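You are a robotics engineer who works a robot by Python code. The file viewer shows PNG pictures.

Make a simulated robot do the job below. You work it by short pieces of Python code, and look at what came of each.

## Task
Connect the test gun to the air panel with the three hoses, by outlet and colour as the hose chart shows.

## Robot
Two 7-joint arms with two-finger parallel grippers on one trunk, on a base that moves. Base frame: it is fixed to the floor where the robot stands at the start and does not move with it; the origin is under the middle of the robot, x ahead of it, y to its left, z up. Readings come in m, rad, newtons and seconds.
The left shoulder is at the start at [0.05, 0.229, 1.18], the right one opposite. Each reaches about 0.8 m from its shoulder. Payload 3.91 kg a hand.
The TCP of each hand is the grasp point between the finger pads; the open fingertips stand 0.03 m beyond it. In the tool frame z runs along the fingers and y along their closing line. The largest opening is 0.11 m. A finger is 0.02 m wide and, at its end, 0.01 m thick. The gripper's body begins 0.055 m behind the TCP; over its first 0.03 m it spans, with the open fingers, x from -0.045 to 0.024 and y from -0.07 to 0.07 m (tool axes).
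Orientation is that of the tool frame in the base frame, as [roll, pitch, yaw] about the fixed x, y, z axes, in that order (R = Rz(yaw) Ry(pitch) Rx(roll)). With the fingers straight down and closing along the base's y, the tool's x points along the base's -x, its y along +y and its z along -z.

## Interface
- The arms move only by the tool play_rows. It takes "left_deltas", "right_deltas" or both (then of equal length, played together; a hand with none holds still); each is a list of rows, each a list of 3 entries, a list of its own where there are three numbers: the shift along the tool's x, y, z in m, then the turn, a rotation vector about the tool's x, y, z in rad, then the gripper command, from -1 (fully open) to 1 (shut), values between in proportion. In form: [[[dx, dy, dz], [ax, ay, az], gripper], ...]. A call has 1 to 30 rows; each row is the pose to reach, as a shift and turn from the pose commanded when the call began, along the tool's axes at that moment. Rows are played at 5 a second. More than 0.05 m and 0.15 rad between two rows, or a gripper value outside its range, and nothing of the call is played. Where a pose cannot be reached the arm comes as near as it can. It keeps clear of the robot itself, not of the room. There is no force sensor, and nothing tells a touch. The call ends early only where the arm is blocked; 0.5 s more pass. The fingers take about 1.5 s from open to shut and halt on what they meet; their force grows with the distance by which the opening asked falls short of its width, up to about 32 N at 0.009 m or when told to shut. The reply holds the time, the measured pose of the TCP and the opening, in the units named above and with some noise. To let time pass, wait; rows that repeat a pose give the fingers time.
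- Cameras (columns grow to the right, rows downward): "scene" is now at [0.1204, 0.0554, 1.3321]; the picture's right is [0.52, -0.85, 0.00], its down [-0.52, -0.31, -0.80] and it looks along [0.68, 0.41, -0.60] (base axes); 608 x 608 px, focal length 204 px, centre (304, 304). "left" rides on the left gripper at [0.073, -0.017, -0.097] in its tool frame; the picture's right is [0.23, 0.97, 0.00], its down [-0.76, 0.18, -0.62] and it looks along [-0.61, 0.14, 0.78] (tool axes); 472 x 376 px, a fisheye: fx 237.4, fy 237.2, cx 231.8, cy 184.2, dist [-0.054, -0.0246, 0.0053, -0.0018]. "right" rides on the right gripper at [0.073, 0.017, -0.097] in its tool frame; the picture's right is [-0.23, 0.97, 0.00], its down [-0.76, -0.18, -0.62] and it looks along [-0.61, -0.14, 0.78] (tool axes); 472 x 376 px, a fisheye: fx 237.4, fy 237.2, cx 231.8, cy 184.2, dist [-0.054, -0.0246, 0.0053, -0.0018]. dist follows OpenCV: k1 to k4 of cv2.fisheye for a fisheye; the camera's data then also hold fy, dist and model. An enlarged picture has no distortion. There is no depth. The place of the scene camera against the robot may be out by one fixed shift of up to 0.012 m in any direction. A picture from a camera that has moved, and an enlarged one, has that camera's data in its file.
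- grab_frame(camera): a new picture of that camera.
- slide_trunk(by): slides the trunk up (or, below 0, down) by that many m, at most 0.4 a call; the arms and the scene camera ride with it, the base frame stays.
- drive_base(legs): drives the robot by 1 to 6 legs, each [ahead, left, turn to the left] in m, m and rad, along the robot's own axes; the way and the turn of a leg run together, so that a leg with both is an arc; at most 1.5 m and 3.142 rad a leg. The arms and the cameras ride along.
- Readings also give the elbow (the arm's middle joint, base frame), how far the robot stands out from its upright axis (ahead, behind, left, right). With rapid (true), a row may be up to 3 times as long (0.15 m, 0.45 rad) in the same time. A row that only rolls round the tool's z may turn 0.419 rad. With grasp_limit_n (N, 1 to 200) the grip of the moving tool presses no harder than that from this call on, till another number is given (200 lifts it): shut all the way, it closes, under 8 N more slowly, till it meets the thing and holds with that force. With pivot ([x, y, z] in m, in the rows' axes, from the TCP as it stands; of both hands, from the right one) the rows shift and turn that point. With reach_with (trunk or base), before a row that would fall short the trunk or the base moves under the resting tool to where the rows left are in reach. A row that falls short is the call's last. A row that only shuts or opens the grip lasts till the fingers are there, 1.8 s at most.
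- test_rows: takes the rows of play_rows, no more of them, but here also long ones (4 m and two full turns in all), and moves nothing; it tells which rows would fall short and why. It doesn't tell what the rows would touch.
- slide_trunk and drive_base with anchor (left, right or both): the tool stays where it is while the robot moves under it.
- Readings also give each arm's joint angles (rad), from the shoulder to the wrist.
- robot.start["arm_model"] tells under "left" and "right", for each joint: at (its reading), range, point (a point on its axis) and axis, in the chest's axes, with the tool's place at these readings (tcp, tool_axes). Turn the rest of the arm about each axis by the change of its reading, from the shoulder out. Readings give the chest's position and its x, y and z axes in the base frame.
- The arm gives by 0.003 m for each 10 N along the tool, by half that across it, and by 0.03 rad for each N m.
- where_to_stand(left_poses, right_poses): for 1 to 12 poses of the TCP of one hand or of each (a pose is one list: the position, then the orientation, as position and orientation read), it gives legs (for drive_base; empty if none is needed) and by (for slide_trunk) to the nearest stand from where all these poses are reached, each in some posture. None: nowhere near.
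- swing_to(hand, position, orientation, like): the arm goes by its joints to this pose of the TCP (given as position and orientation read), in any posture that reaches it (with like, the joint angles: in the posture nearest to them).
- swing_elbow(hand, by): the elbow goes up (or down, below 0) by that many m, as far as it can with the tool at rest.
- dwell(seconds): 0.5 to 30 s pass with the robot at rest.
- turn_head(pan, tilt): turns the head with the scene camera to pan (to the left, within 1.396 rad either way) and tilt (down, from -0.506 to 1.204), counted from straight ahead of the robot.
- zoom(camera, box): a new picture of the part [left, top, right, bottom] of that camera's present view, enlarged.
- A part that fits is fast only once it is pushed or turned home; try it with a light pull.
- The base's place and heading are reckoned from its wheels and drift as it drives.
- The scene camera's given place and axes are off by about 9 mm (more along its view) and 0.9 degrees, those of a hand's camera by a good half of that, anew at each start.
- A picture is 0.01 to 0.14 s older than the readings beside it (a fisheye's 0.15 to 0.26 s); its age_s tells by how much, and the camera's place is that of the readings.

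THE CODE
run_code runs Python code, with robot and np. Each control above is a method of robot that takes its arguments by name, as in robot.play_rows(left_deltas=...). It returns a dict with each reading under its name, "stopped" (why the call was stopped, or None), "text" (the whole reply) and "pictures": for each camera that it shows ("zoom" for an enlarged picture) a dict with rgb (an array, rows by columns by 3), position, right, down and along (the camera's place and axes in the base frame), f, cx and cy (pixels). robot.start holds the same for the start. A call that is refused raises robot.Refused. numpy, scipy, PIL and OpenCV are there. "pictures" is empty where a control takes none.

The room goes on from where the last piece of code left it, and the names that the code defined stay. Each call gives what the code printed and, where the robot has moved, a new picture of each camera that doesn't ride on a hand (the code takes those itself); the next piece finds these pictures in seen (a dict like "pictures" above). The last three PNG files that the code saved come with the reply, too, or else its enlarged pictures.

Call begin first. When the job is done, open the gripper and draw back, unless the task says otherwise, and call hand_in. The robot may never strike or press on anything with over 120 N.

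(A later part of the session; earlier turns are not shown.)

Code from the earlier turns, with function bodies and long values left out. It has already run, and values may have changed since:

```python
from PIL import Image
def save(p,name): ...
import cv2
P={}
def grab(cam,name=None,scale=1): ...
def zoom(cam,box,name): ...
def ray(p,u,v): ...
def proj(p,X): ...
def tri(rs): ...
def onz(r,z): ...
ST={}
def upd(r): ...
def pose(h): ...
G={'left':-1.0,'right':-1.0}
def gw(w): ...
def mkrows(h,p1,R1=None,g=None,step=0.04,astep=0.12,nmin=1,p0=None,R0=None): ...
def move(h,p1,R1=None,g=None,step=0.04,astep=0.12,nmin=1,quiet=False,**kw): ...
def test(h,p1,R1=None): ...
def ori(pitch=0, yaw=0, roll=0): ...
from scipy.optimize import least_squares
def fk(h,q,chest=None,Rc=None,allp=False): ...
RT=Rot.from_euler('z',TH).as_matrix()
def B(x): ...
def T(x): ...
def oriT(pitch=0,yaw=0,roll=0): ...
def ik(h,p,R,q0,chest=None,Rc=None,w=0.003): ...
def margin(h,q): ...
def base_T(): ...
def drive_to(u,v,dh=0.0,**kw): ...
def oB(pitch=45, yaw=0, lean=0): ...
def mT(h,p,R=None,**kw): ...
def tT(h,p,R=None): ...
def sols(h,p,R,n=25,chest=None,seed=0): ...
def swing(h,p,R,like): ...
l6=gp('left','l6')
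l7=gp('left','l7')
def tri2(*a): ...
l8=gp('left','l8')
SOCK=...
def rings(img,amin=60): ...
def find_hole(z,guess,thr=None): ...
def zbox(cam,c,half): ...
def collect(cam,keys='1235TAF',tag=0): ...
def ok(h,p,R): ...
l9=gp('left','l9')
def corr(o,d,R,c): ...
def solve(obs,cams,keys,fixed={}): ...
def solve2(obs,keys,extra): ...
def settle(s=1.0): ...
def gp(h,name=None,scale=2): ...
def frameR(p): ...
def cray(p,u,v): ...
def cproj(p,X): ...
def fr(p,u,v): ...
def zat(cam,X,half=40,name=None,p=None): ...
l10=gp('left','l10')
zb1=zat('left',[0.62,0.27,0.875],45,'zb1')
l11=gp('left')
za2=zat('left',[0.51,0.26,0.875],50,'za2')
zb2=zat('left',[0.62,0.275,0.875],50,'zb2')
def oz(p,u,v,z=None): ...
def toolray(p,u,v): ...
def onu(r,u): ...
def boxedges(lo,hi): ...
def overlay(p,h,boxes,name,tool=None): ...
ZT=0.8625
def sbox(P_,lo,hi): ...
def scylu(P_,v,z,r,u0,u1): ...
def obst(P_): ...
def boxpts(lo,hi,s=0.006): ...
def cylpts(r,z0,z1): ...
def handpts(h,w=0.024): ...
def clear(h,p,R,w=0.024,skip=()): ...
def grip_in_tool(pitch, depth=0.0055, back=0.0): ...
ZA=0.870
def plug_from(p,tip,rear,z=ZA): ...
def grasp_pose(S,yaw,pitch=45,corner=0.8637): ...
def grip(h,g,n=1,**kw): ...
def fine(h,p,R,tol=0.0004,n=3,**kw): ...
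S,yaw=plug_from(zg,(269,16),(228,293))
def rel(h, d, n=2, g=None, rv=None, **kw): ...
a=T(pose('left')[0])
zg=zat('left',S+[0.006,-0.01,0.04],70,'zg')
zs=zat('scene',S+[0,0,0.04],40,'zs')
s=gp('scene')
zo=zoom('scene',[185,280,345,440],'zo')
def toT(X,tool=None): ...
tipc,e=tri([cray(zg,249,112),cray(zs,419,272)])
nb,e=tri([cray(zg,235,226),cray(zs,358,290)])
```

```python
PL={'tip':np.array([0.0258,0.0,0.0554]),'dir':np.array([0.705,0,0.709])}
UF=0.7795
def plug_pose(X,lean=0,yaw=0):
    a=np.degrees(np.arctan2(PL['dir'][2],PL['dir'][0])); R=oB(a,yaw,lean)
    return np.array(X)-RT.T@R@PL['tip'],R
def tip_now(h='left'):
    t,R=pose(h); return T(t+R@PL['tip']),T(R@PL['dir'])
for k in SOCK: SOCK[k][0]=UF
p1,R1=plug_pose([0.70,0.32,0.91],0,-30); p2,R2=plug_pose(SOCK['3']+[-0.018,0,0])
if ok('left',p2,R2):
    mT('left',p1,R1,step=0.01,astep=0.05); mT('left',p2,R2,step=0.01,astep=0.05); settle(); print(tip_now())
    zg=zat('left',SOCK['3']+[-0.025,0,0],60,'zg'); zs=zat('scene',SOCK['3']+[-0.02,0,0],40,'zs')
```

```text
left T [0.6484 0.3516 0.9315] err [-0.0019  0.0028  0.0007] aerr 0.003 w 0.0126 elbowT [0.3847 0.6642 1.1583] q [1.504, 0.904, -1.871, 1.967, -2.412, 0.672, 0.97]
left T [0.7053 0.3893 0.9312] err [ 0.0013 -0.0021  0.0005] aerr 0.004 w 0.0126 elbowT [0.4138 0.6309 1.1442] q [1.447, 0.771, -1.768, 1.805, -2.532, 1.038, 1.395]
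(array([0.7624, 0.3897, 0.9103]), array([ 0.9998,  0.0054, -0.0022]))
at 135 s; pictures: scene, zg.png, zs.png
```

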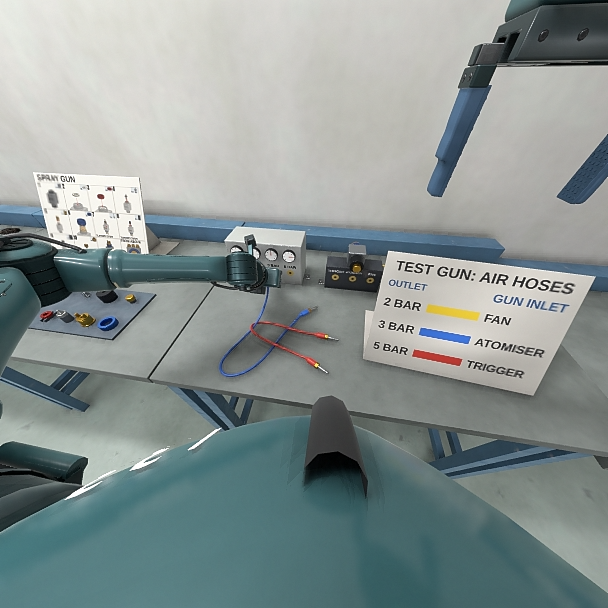

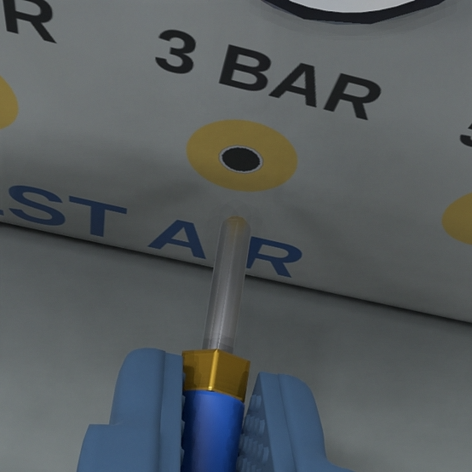

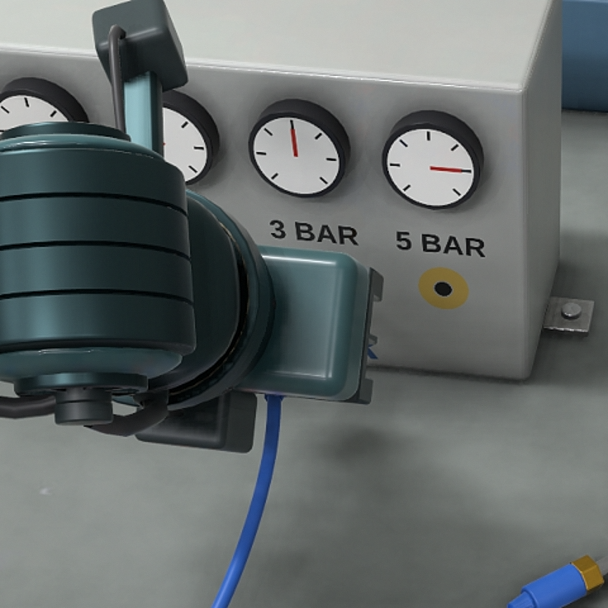

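```python
def look(key,name='zg',half=50,h='left',thr=None):
    X,d=tip_now(h); z=zat(h,(X+SOCK[key])/2+[-0.008,0,0],half,None); b=find_hole(z,cproj(z,SOCK[key]),thr)
    im=np.ascontiguousarray(np.asarray(z['rgb']).astype(np.uint8)); im=cv2.resize(im,None,fx=2,fy=2,interpolation=cv2.INTER_CUBIC)
    def px(Y): return tuple(int(round((2*x+0.5)*16)) for x in cproj(z,Y))
    c=cproj(z,X); rr=np.linalg.norm(cproj(z,X+[0,0.00325,0])-c)
    cv2.circle(im,px(X),int(rr*2*16),(255,0,0),1,cv2.LINE_AA,4); cv2.line(im,px(X-d*0.025),px(X),(255,0,0),1,cv2.LINE_AA,4)
    hit=X+d*(UF-X[0])/d[0]; cv2.circle(im,px(hit),3*16,(0,255,0),-1,cv2.LINE_AA,4)
    Image.fromarray(im).save(name+'.png'); P[name]=z
    H=None
    if b is not None:
        H=onu(cray(z,*b[1]),UF); print('hole',H,'map',SOCK[key],'tip',X,'dir',d,'tip-hole mm',((X-H)*1000).round(2))
    else: print('no hole found; tip',X,'dir',d)
    return H
H=look('3')
```

```text
hole [0.7795 0.392  0.9083] map [0.7795 0.3914 0.9099] tip [0.7624 0.3897 0.9103] dir [ 0.9998  0.0054 -0.0022] tip-hole mm [-17.12  -2.36   1.97]
at 135 s; pictures: zg.png
```

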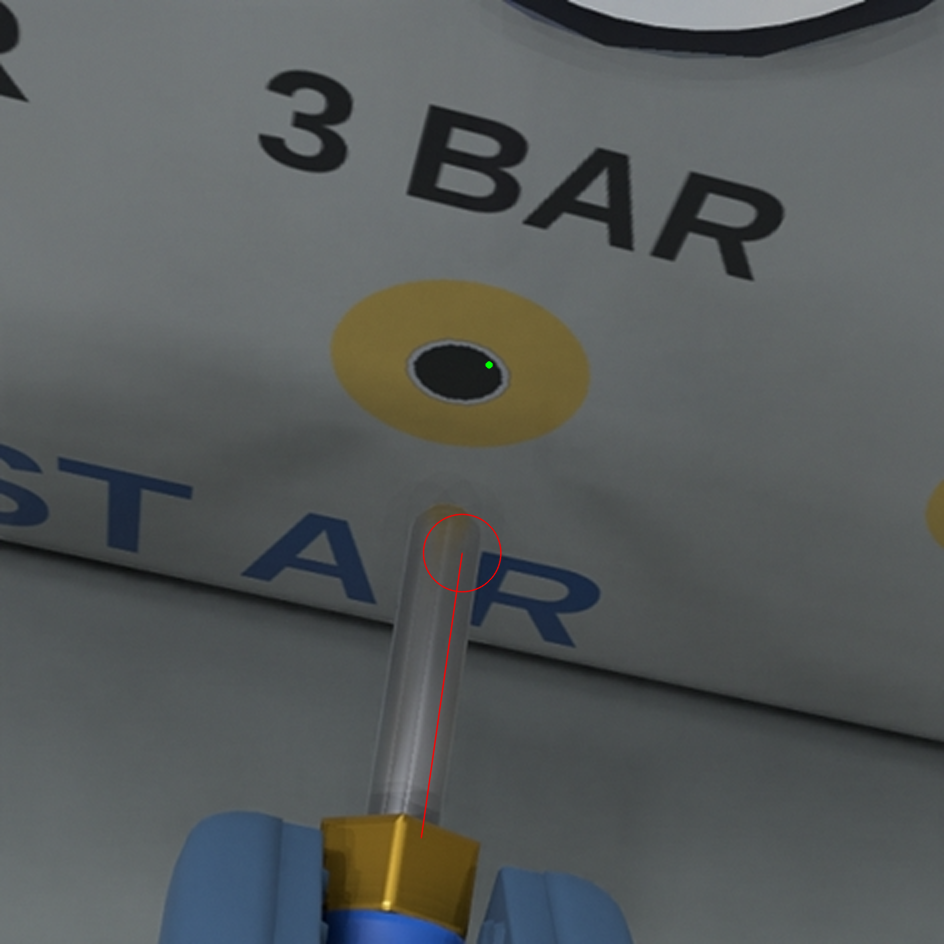

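```python
def mount(p):
    t,R=p['tool']; return R.T@(p['position']-t),R.T@p['along'],R.T@p['right']
for n in ['zg0','zg']: print(n,mount(P[n]))
print(mount(zg)); print(mount(l8)); print(mount(zb1)); print(mount(za2))
r=settle(0.5); print(tip_now())
z=P['zg']
for p,uv in [(z,(223.5,268.5)),(z,(203,403)),(P['zg0'],(238,98)),(P['zg0'],(225,207))]:
    o,d=toolray(p,*uv); n=np.array([0.709,0,-0.705]); print(o+d*((PL['tip']-o)@n)/(d@n))
```

```text
zg0 (array([ 0.0742, -0.0179, -0.0977]), array([-0.6062,  0.1405,  0.7829]), array([ 0.2256,  0.9742, -0.0004]))
zg (array([ 0.0727, -0.0178, -0.097 ]), array([-0.6064,  0.1423,  0.7824]), array([ 0.2253,  0.9743, -0.0025]))
(array([ 0.0727, -0.0178, -0.097 ]), array([-0.6064,  0.1423,  0.7824]), array([ 0.2253,  0.9743, -0.0025]))
(array([ 0.0733, -0.0163, -0.0974]), array([-0.6059,  0.1405,  0.7831]), array([0.2284, 0.9736, 0.002 ]))
(array([ 0.0728, -0.0172, -0.0981]), array([-0.6073,  0.1422,  0.7816]), array([ 0.2264,  0.9741, -0.0012]))
(array([ 0.0728, -0.0171, -0.0961]), array([-0.6085,  0.1437,  0.7804]), array([ 0.2258,  0.9742, -0.0033]))
(array([0.7624, 0.3897, 0.9103]), array([ 0.9998,  0.0054, -0.0022]))
[ 0.0265 -0.0013  0.0561]
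[ 0.0098 -0.0015  0.0393]
[ 0.0273 -0.0022  0.0569]
[ 0.0104 -0.0016  0.04  ]
at 136 s; pictures: scene
```

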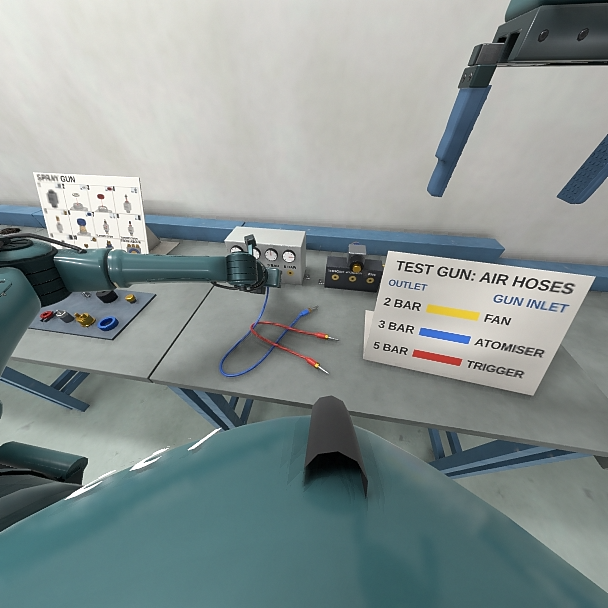

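```python
ms=[mount(p) for p in (P['zg0'],zg,l8,zb1,za2,zb2,l11,l10,l9,l7,l6)]
MP=np.mean([m[0] for m in ms],0); al=np.mean([m[1] for m in ms],0); ri=np.mean([m[2] for m in ms],0)
al/=np.linalg.norm(al); ri-=al*(ri@al); ri/=np.linalg.norm(ri); MR=np.array([ri,np.cross(al,ri),al]).T
print(MP,MR)
MOUNT={'left':(MP,MR)}
def ctool(p):
    mp,mr=MOUNT[p['cam']]; Rc=np.array([p['right'],p['down'],p['along']]).T; u,s,vt=np.linalg.svd(Rc); R=u@vt@mr.T
    return np.array(p['position'])-R@mp,R
def toolray(p,u,v):
    o,d=cray(p,u,v); t,R=ctool(p); return R.T@(B(o)-t),R.T@B(d)
def pin_from(p,tip,base,plane_pt):
    out=[]; n=np.array([PL['dir'][2],0,-PL['dir'][0]])
    for uv in (tip,base):
        o,d=toolray(p,*uv); out.append(o+d*((plane_pt-o)@n)/(d@n))
    print(out); return out
a,b=pin_from(z,(223.5,268.5),(203,403),PL['tip']); pin_from(P['zg0'],(238,98),(225,207),PL['tip'])
t,R=ctool(P['zg0']); print('tip z at grasp by model',T(t+R@a))
PL['tip']=a
def look(key,name='zg',half=50,h='left',thr=None):
    p=gp(h); t,R=ctool(p); X,d=T(t+R@PL['tip']),T(R@PL['dir'])
    z=zat(h,(X+SOCK[key])/2+[-0.008,0,0],half,None,p=p); b=find_hole(z,cproj(z,SOCK[key]),thr)
    im=np.ascontiguousarray(np.asarray(z['rgb']).astype(np.uint8)); im=cv2.resize(im,None,fx=2,fy=2,interpolation=cv2.INTER_CUBIC)
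    def px(Y): return tuple(int(round((2*x+0.5)*16)) for x in cproj(z,Y))
    c=cproj(z,X); rr=np.linalg.norm(cproj(z,X+T(R[:,1])*0.003)-c)
    cv2.circle(im,px(X),int(rr*2*16),(255,0,0),1,cv2.LINE_AA,4); cv2.line(im,px(X-d*0.025),px(X),(255,0,0),1,cv2.LINE_AA,4)
    hit=X+d*(UF-X[0])/d[0]; cv2.circle(im,px(hit),3*16,(0,255,0),-1,cv2.LINE_AA,4)
    Image.fromarray(im).save(name+'.png'); P[name]=z
    H=None
    if b is not None:
        H=onu(cray(z,*b[1]),UF); print('hole',H,'map',SOCK[key],'tip',X,'dir',d,'tip-hole mm',((X-H)*1000).round(2))
    else: print('no hole found; tip',X,'dir',d,'tip-map mm',((X-SOCK[key])*1000).round(2))
    return X,H
X,H=look('3')
```

```text
[ 0.0733 -0.0172 -0.0971] [[ 0.2265 -0.7614 -0.6074]
 [ 0.974   0.1764  0.1421]
 [-0.0011 -0.6238  0.7816]]
[array([ 0.0269, -0.0007,  0.0565]), array([ 0.0101, -0.0009,  0.0396])]
[array([ 0.0265, -0.0014,  0.0561]), array([ 0.0098, -0.0007,  0.0393])]
tip z at grasp by model [0.6587 0.2512 0.871 ]
hole [0.7795 0.392  0.9083] map [0.7795 0.3914 0.9099] tip [0.7636 0.391  0.9099] dir [ 0.9998  0.0037 -0.0009] tip-hole mm [-15.9   -1.04   1.68]
at 136 s; pictures: zg.png
```

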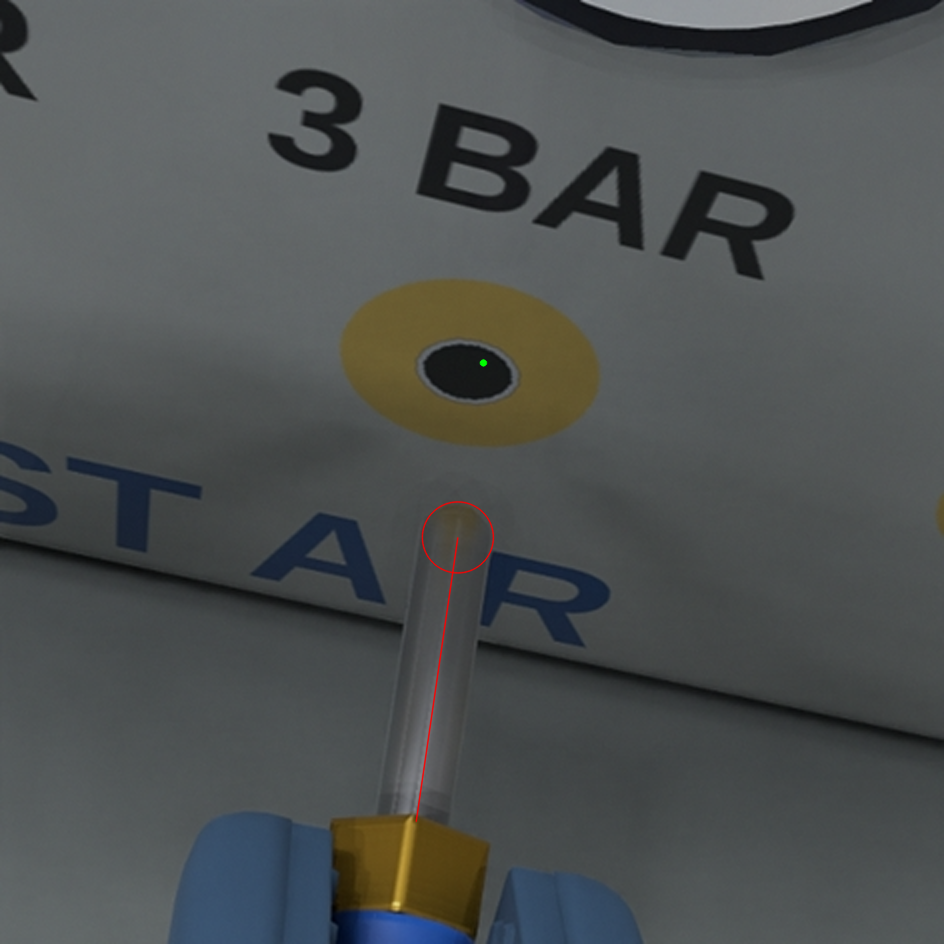

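```python
from scipy.ndimage import map_coordinates
def ring_fit(z,H0,r0=0.011):
    im=np.asarray(z['rgb']).astype(np.float32); Y=cv2.GaussianBlur((im[...,0]+im[...,1])/2-im[...,2],(0,0),0.7)
    H=np.array(H0,float); r=r0; u=H[0]
    for it in range(2):
        E=[]
        for a in np.linspace(0,2*np.pi,90,endpoint=False):
            rs=np.linspace(r-0.0025,r+0.0025,41); e=np.array([0,np.cos(a),np.sin(a)])
            A,Bq=cproj(z,H+e*rs[0]),cproj(z,H+e*rs[-1]); uv=np.linspace(A,Bq,41)
            if uv.min()<1 or uv.max()>Y.shape[0]-2: continue
            y=map_coordinates(Y,[uv[:,1],uv[:,0]],order=1); hi,lo=y[:6].mean(),y[-6:].mean()
            if hi-lo<18 or y[:6].std()>0.12*(hi-lo) or y[-6:].std()>0.12*(hi-lo): continue
            m=(hi+lo)/2; i=np.where((y[:-1]>=m)&(y[1:]<m))[0]
            if len(i)!=1: continue
            i=i[0]; f=(y[i]-m)/(y[i]-y[i+1]); E.append(onu(cray(z,*(uv[i]+f*(uv[i+1]-uv[i]))),u)[1:])
        E=np.array(E)
        if len(E)<25: return None
        s=least_squares(lambda x:(np.hypot(E[:,0]-x[0],E[:,1]-x[1])-x[2])*1000,[H[1],H[2],r],loss='soft_l1',f_scale=0.1,x_scale=0.001)
        H=np.array([u,s.x[0],s.x[1]]); r=s.x[2]
    return H,r,len(E),np.std(s.fun)
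print(ring_fit(P['zg'],H))
rr=[]
for i in range(4):
    rel('left',[-0.002 if i%2==0 else 0.002,0,0]); settle(0.7)
    X,H=look('3'); f=ring_fit(P['zg'],H); print(f); rr.append(f[1])
```

```text
(array([0.7795, 0.392 , 0.9087]), np.float64(0.011172791650044039), 90, np.float64(0.04418722078150551))
hole [0.7795 0.3919 0.9099] map [0.7795 0.3914 0.9099] tip [0.7623 0.3915 0.9111] dir [ 0.9998  0.0046 -0.0007] tip-hole mm [-17.21  -0.48   1.13]
(array([0.7795, 0.3919, 0.9103]), np.float64(0.011125600898062981), 90, np.float64(0.04360255977955959))
hole [0.7795 0.3925 0.9098] map [0.7795 0.3914 0.9099] tip [0.7641 0.3911 0.9106] dir [ 0.9998  0.006  -0.0011] tip-hole mm [-15.41  -1.45   0.85]
(array([0.7795, 0.3925, 0.9102]), np.float64(0.011117765096858138), 90, np.float64(0.05155036335146343))
hole [0.7795 0.3916 0.9077] map [0.7795 0.3914 0.9099] tip [0.7622 0.3903 0.9098] dir [ 0.9998  0.0044 -0.0006] tip-hole mm [-17.28  -1.32   2.03]
(array([0.7795, 0.3916, 0.9082]), np.float64(0.011212207813008085), 90, np.float64(0.042445748042405286))
hole [0.7795 0.3911 0.9085] map [0.7795 0.3914 0.9099] tip [0.7628 0.39   0.9112] dir [0.9998 0.0051 0.0003] tip-hole mm [-16.71  -1.14   2.69]
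(array([0.7795, 0.3911, 0.909 ]), np.float64(0.011263838906952612), 90, np.float64(0.042604111282677486))
at 142 s; pictures: scene, zg.png
```

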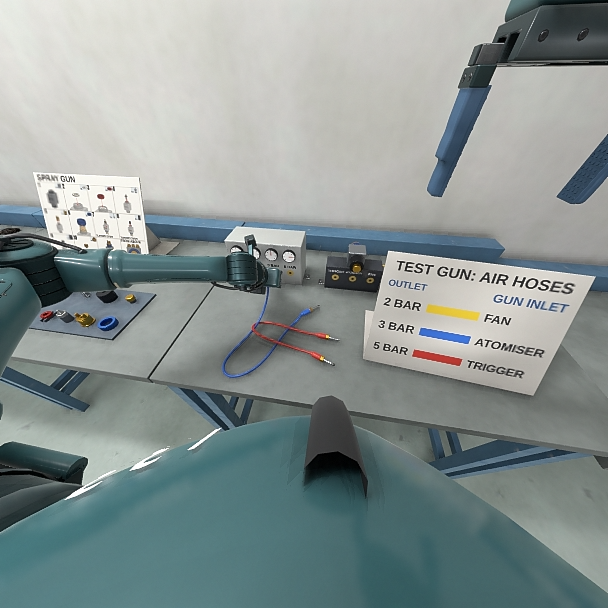

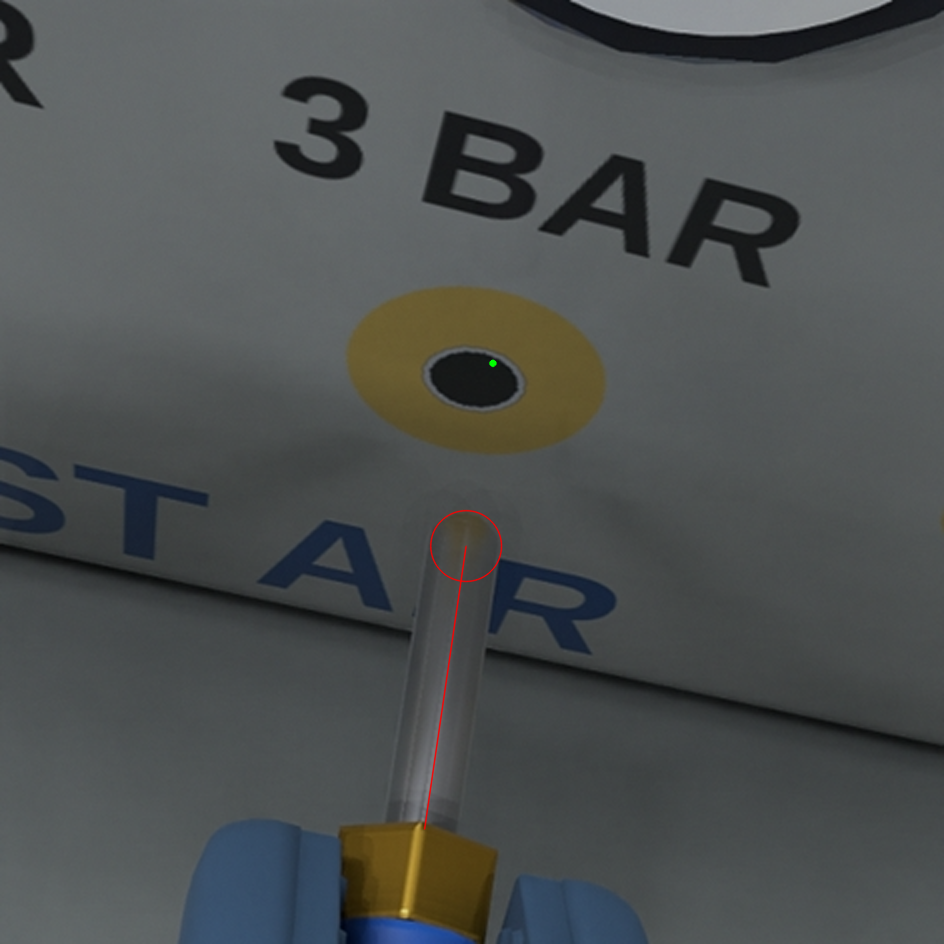

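```python
RR0=0.0111
def look2(key,name='zg',half=50,thr=None):
    X,H=look(key,name,half,thr=thr); z=P[name]
    f=ring_fit(z,H if H is not None else SOCK[key])
    if f is None: print('no ring'); return X,None
    o=cray(z,0,0)[0]; H2=o+(f[0]-o)*RR0/f[1]; print('  ring n',f[2],'r %.5f'%f[1],'H',H2,'tip-hole mm',((X-H2)*1000).round(2)); return X,H2
rel('left',[0.010,0.0011,0],4); settle(0.7); X,H=look2('3','zg1')
```

```text
no hole found; tip [0.7733 0.3924 0.91  ] dir [0.9998 0.0055 0.0002] tip-map mm [-6.25  1.01  0.08]
  ring n 83 r 0.01132 H [0.7779 0.3923 0.9104] tip-hole mm [-4.62  0.1  -0.36]
at 145 s; pictures: scene, zg1.png
```

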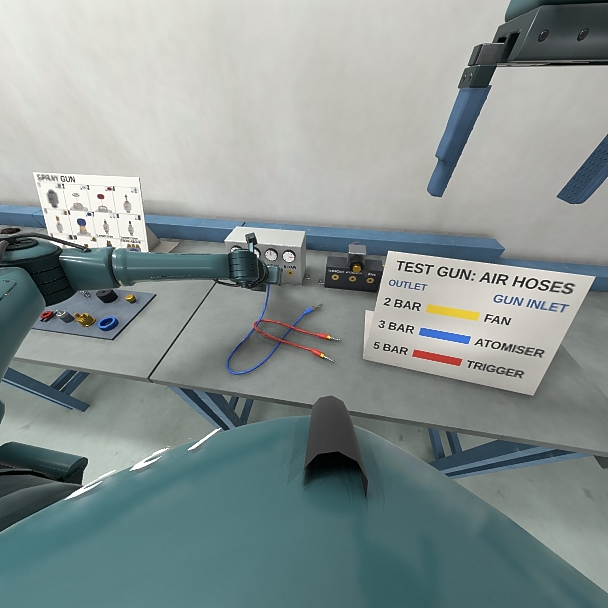

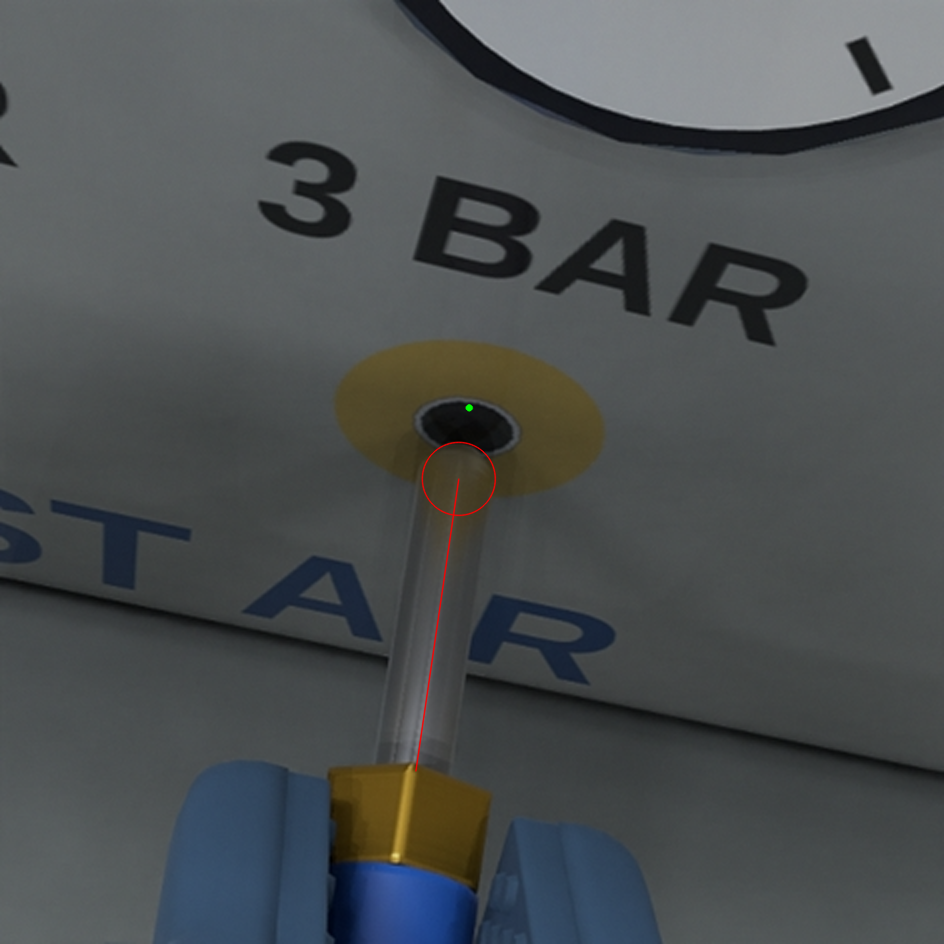

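```python
rel('left',[0.009,0.0,0.0003],6); settle(0.7); X,H=look2('3','zg1'); print(ST['left_gripper_width'])
```

```text
hole [0.7795 0.3912 0.9074] map [0.7795 0.3914 0.9099] tip [0.782  0.3916 0.9115] dir [0.9998 0.0058 0.0077] tip-hole mm [2.5  0.35 4.09]
  ring n 83 r 0.01130 H [0.7782 0.3915 0.91  ] tip-hole mm [3.85 0.07 1.52]
0.0126
at 147 s; pictures: scene, zg1.png
```

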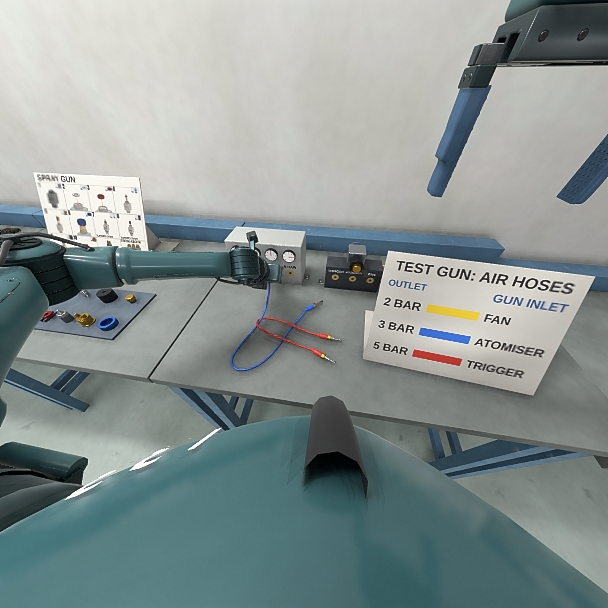

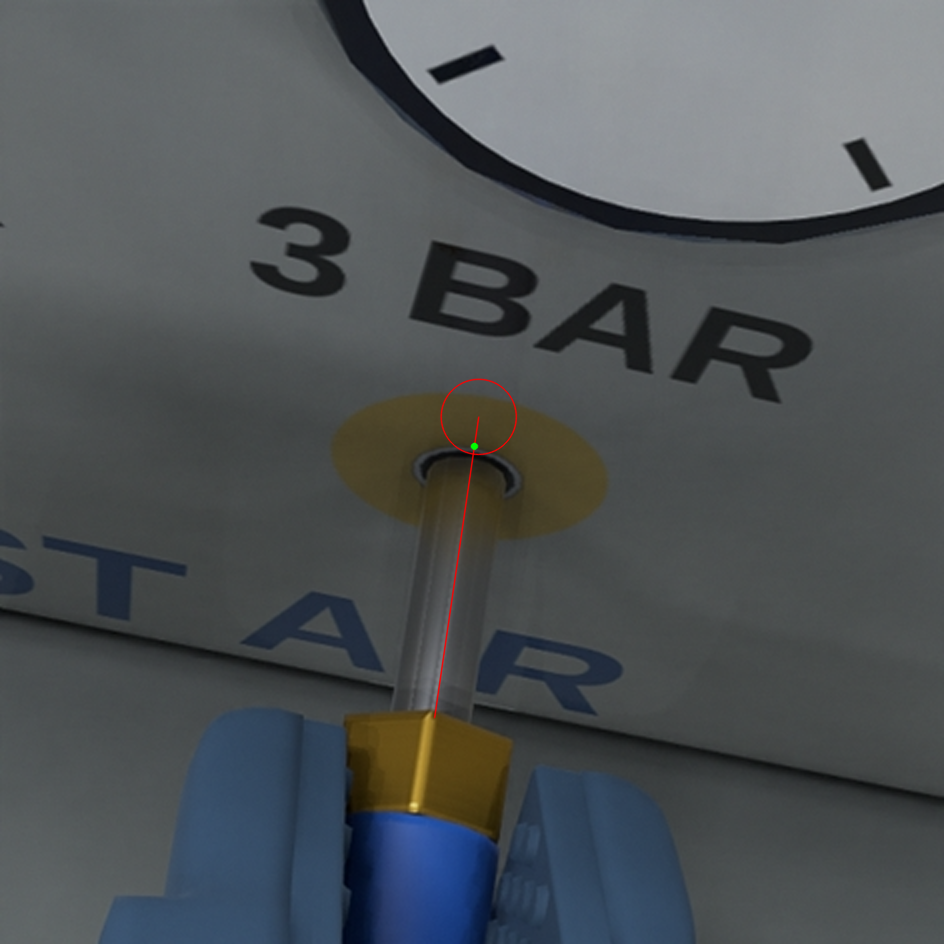

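```python
rel('left',[0.007,0.0,0.001],5); settle(0.6); X,H=look2('3','zg1')
rel('left',[0.007,0.0,0.0],5); settle(0.6); X,H=look2('3','zg2')
rel('left',[0.005,0.0,0.0],5); settle(0.6); X,H=look2('3','zg3'); print(ST['left_gripper_width'])
```

```text
hole [0.7795 0.3913 0.908 ] map [0.7795 0.3914 0.9099] tip [0.7888 0.3914 0.9114] dir [0.9998 0.0078 0.0019] tip-hole mm [9.25 0.13 3.31]
  ring n 82 r 0.01121 H [0.7788 0.3914 0.9097] tip-hole mm [9.9  0.05 1.65]
no hole found; tip [0.7949 0.3917 0.9131] dir [0.9998 0.0086 0.0001] tip-map mm [15.43  0.36  3.15]
  ring n 81 r 0.01094 H [0.7804 0.3916 0.9112] tip-hole mm [14.54  0.09  1.9 ]
no hole found; tip [0.7953 0.3925 0.9124] dir [ 0.9998  0.007  -0.0077] tip-map mm [15.76  1.19  2.45]
  ring n 79 r 0.01120 H [0.779  0.3925 0.9109] tip-hole mm [16.28 -0.    1.48]
0.0126
at 157 s; pictures: scene, zg1.png, zg2.png, zg3.png
```

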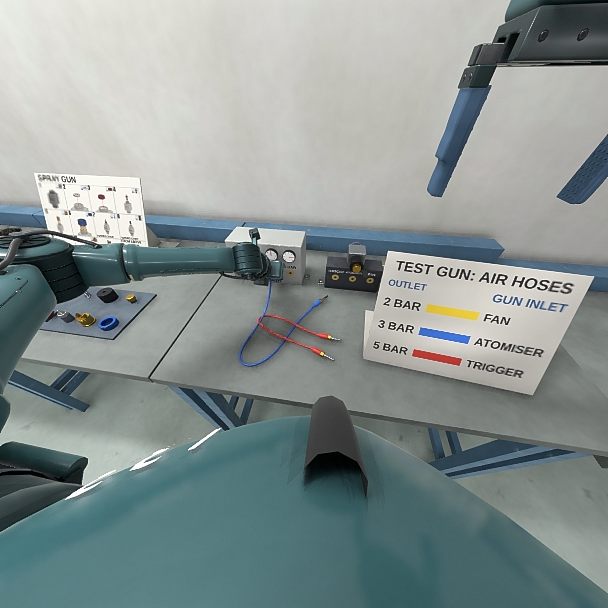

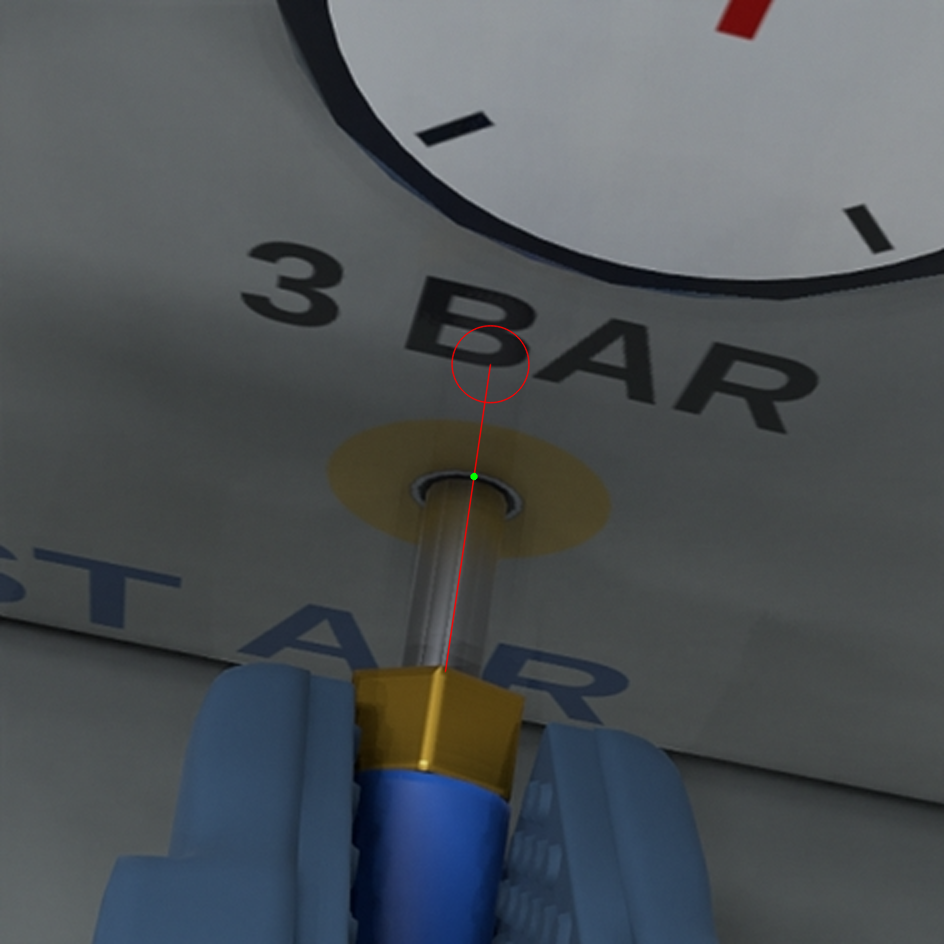

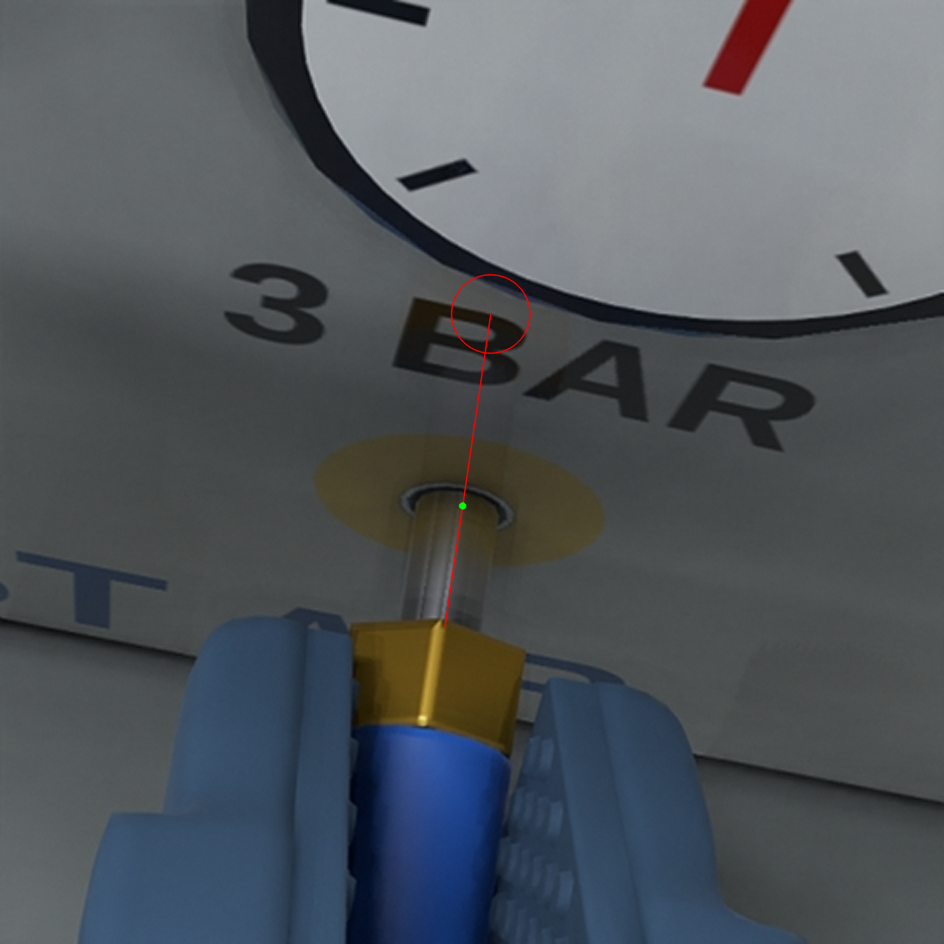

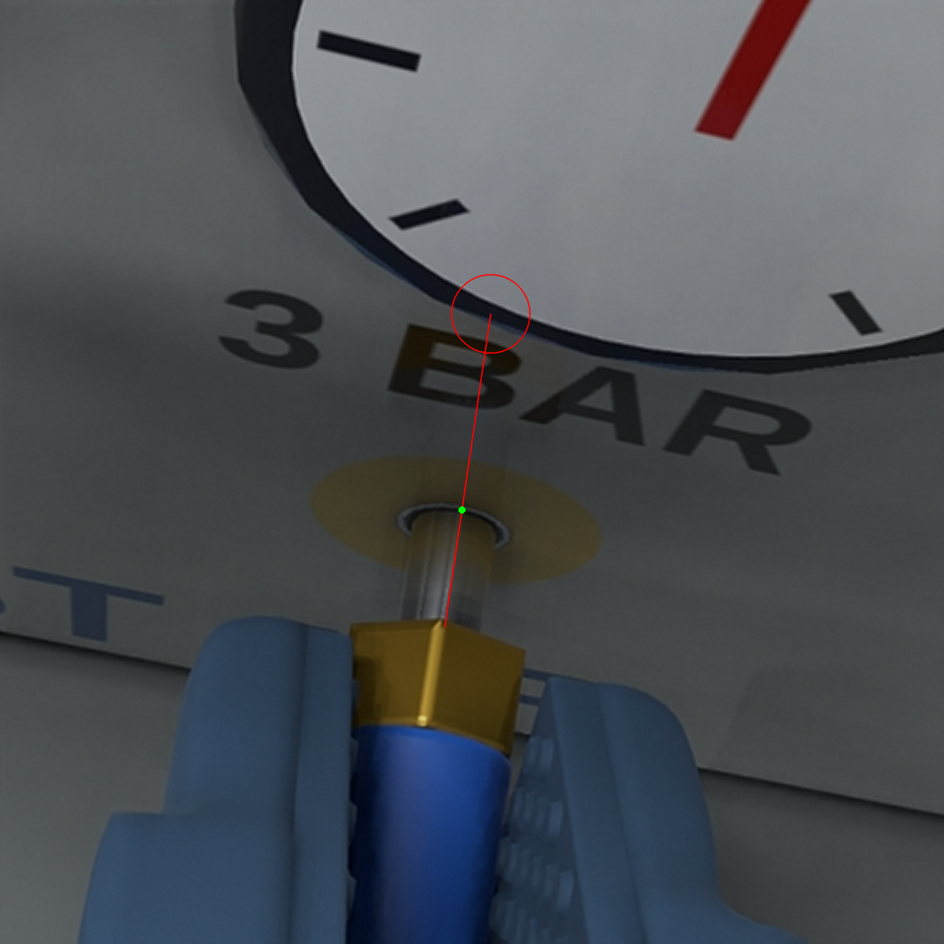

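```python
rel('left',[0.0,0.0,-0.0012],2); settle(0.6); X,H=look2('3','zg1')
rel('left',[0.003,0.0,0.0],3); settle(0.6); X,H=look2('3','zg2'); print(ST['left_gripper_width'])
```

```text
no hole found; tip [0.7955 0.3924 0.912 ] dir [ 0.9998  0.0069 -0.0065] tip-map mm [16.02  1.06  2.04]
  ring n 79 r 0.01121 H [0.7789 0.3925 0.911 ] tip-hole mm [16.59 -0.13  1.01]
no hole found; tip [0.7987 0.3912 0.9115] dir [ 0.9998  0.0074 -0.0037] tip-map mm [19.21 -0.19  1.6 ]
  ring n 61 r 0.01128 H [0.7786 0.3912 0.9107] tip-hole mm [20.12 -0.06  0.84]
0.0126
at 161 s; pictures: scene, zg1.png, zg2.png
```

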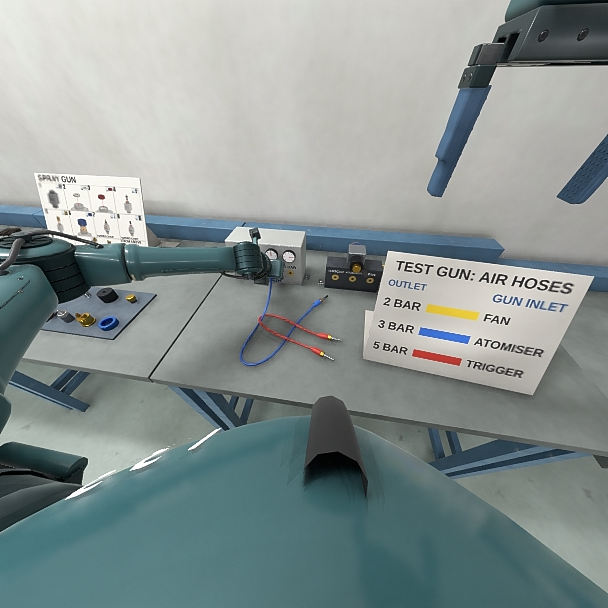

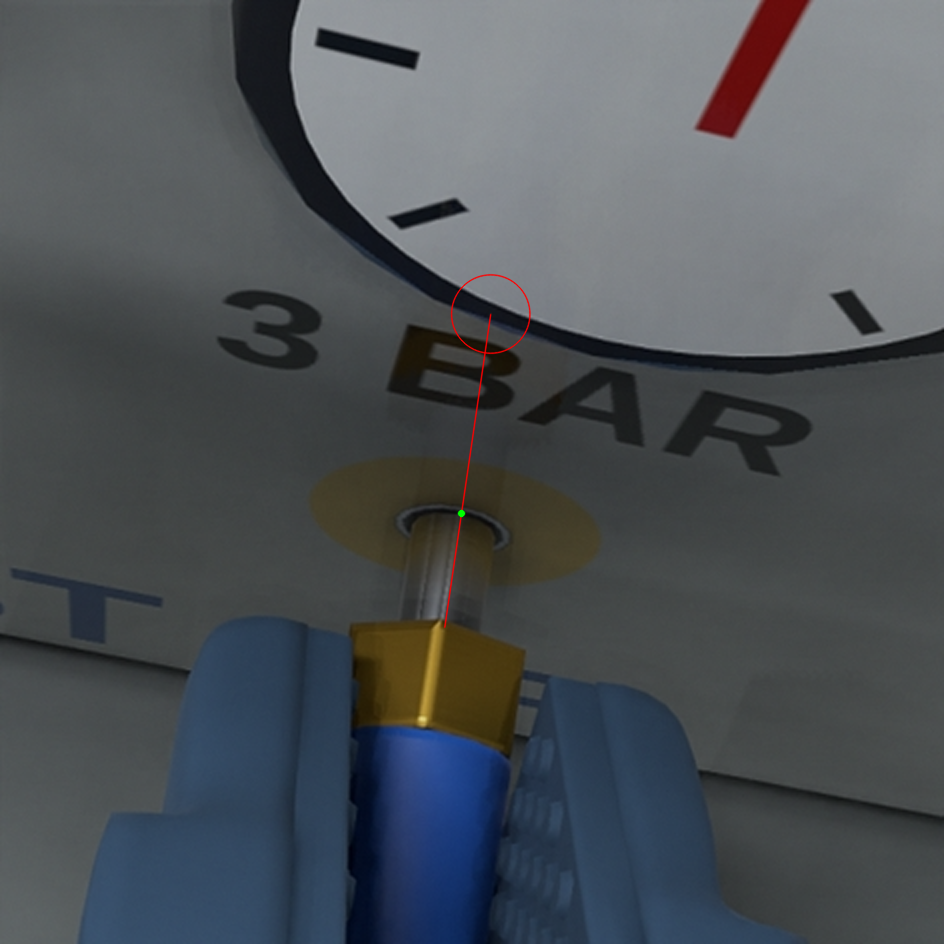

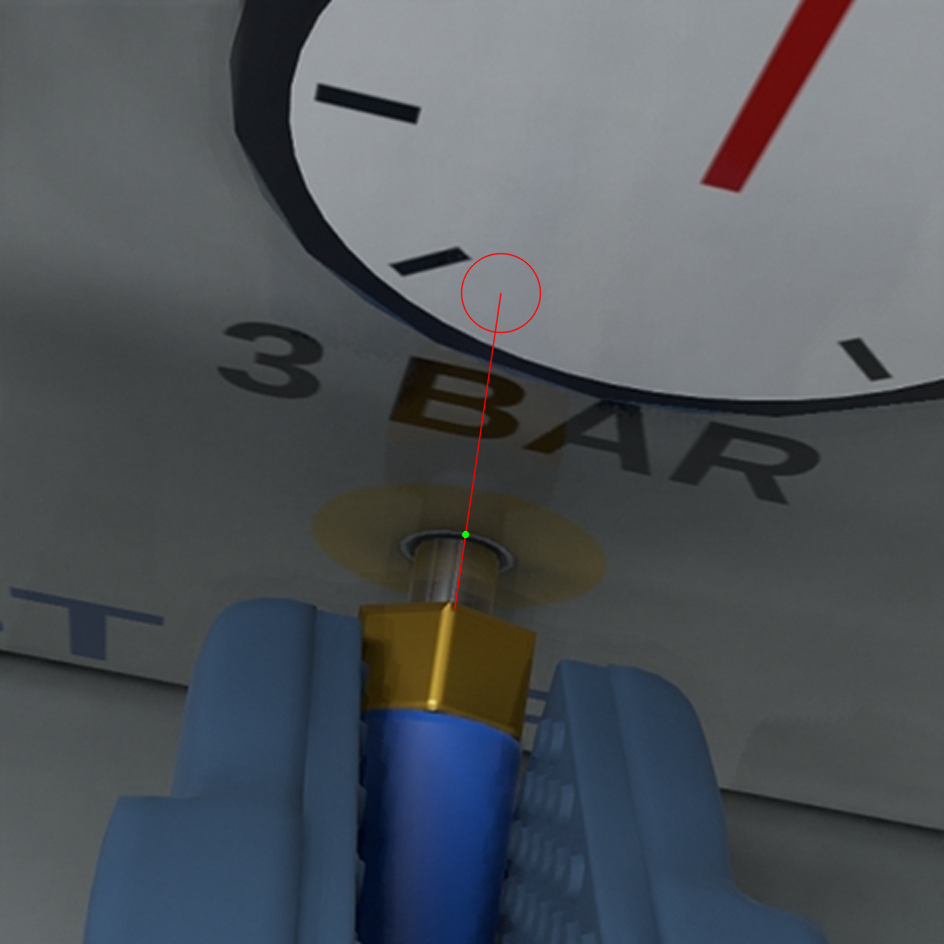

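```python
rel('left',[0.0035,0.0,-0.0003],3); settle(0.6); X,H=look2('3','zg1',40)
rel('left',[0.0035,0.0,0.0],3); settle(0.6); X,H=look2('3','zg2',40); print(ST['left_gripper_width'])
```

```text
no hole found; tip [0.803  0.3916 0.9101] dir [ 0.9998  0.0066 -0.0058] tip-map mm [23.55  0.29  0.13]
no ring
no hole found; tip [0.805  0.3932 0.9117] dir [ 0.9998  0.0071 -0.0048] tip-map mm [25.46  1.84  1.79]
  ring n 46 r 0.01038 H [0.783  0.3913 0.8999] tip-hole mm [21.96  1.85 11.88]
0.0126
at 164 s; pictures: scene, zg1.png, zg2.png
```

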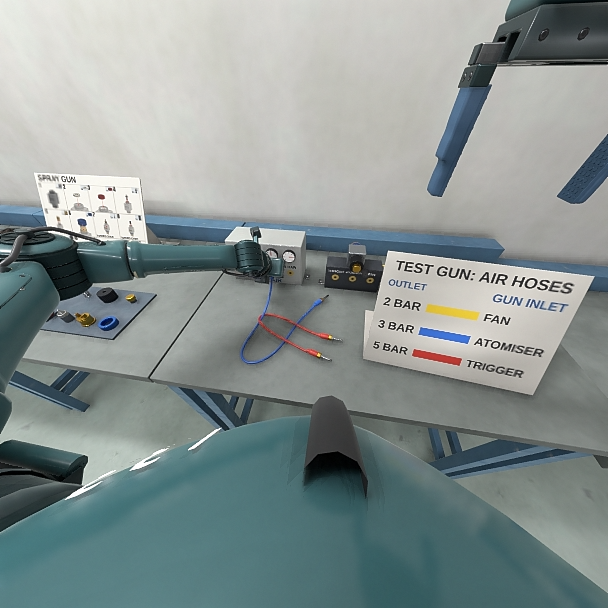

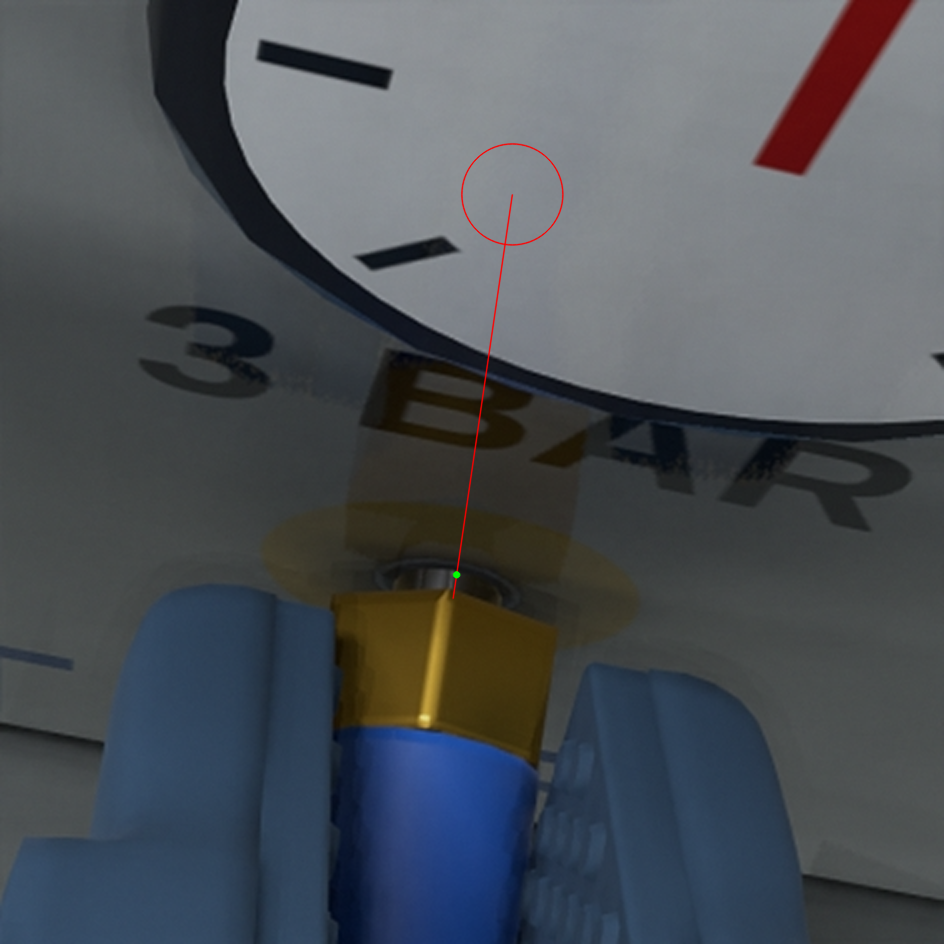

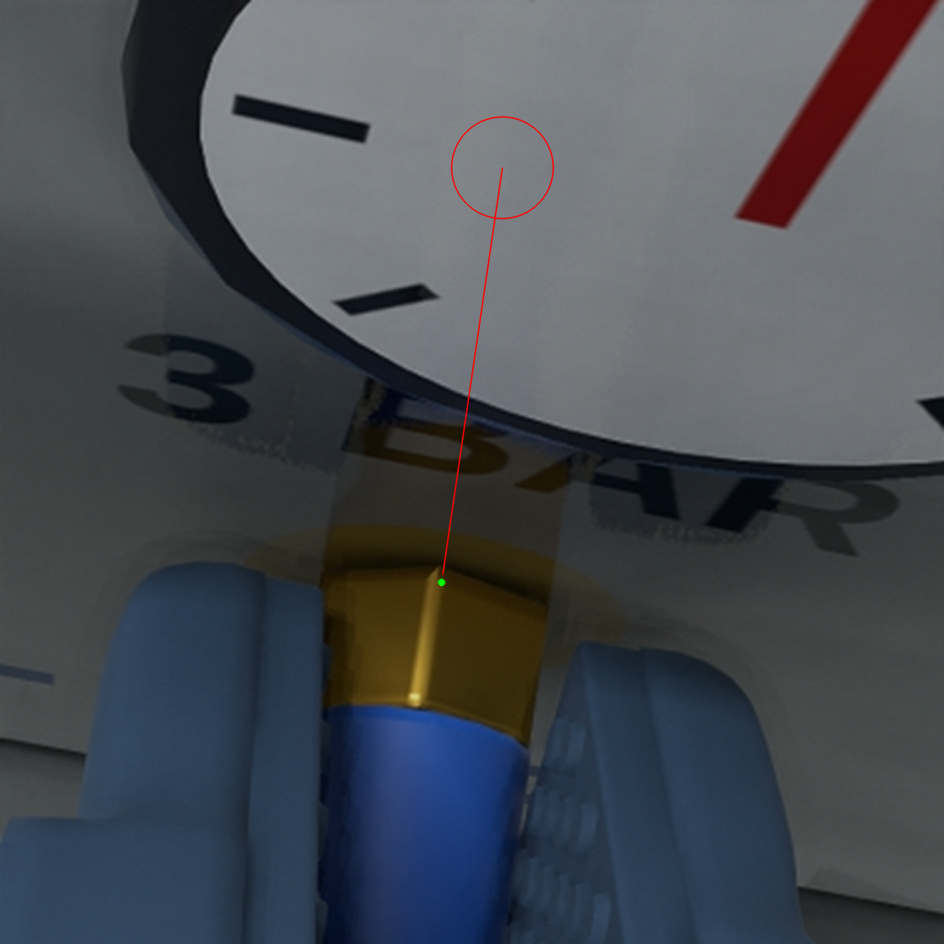

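```python
rel('left',[0.003,0.0,0.0],3); settle(0.6); X,H=look2('3','zg1',40); print(tip_now())
```

```text
no hole found; tip [0.8059 0.3902 0.9115] dir [ 0.9998  0.0056 -0.0119] tip-map mm [26.36 -1.13  1.55]
  ring n 34 r 0.01074 H [0.7812 0.3901 0.9057] tip-hole mm [24.7   0.13  5.79]
(array([0.8058, 0.3924, 0.9111]), array([ 0.9998,  0.0051, -0.0102]))
at 169 s; pictures: scene, zg1.png
```

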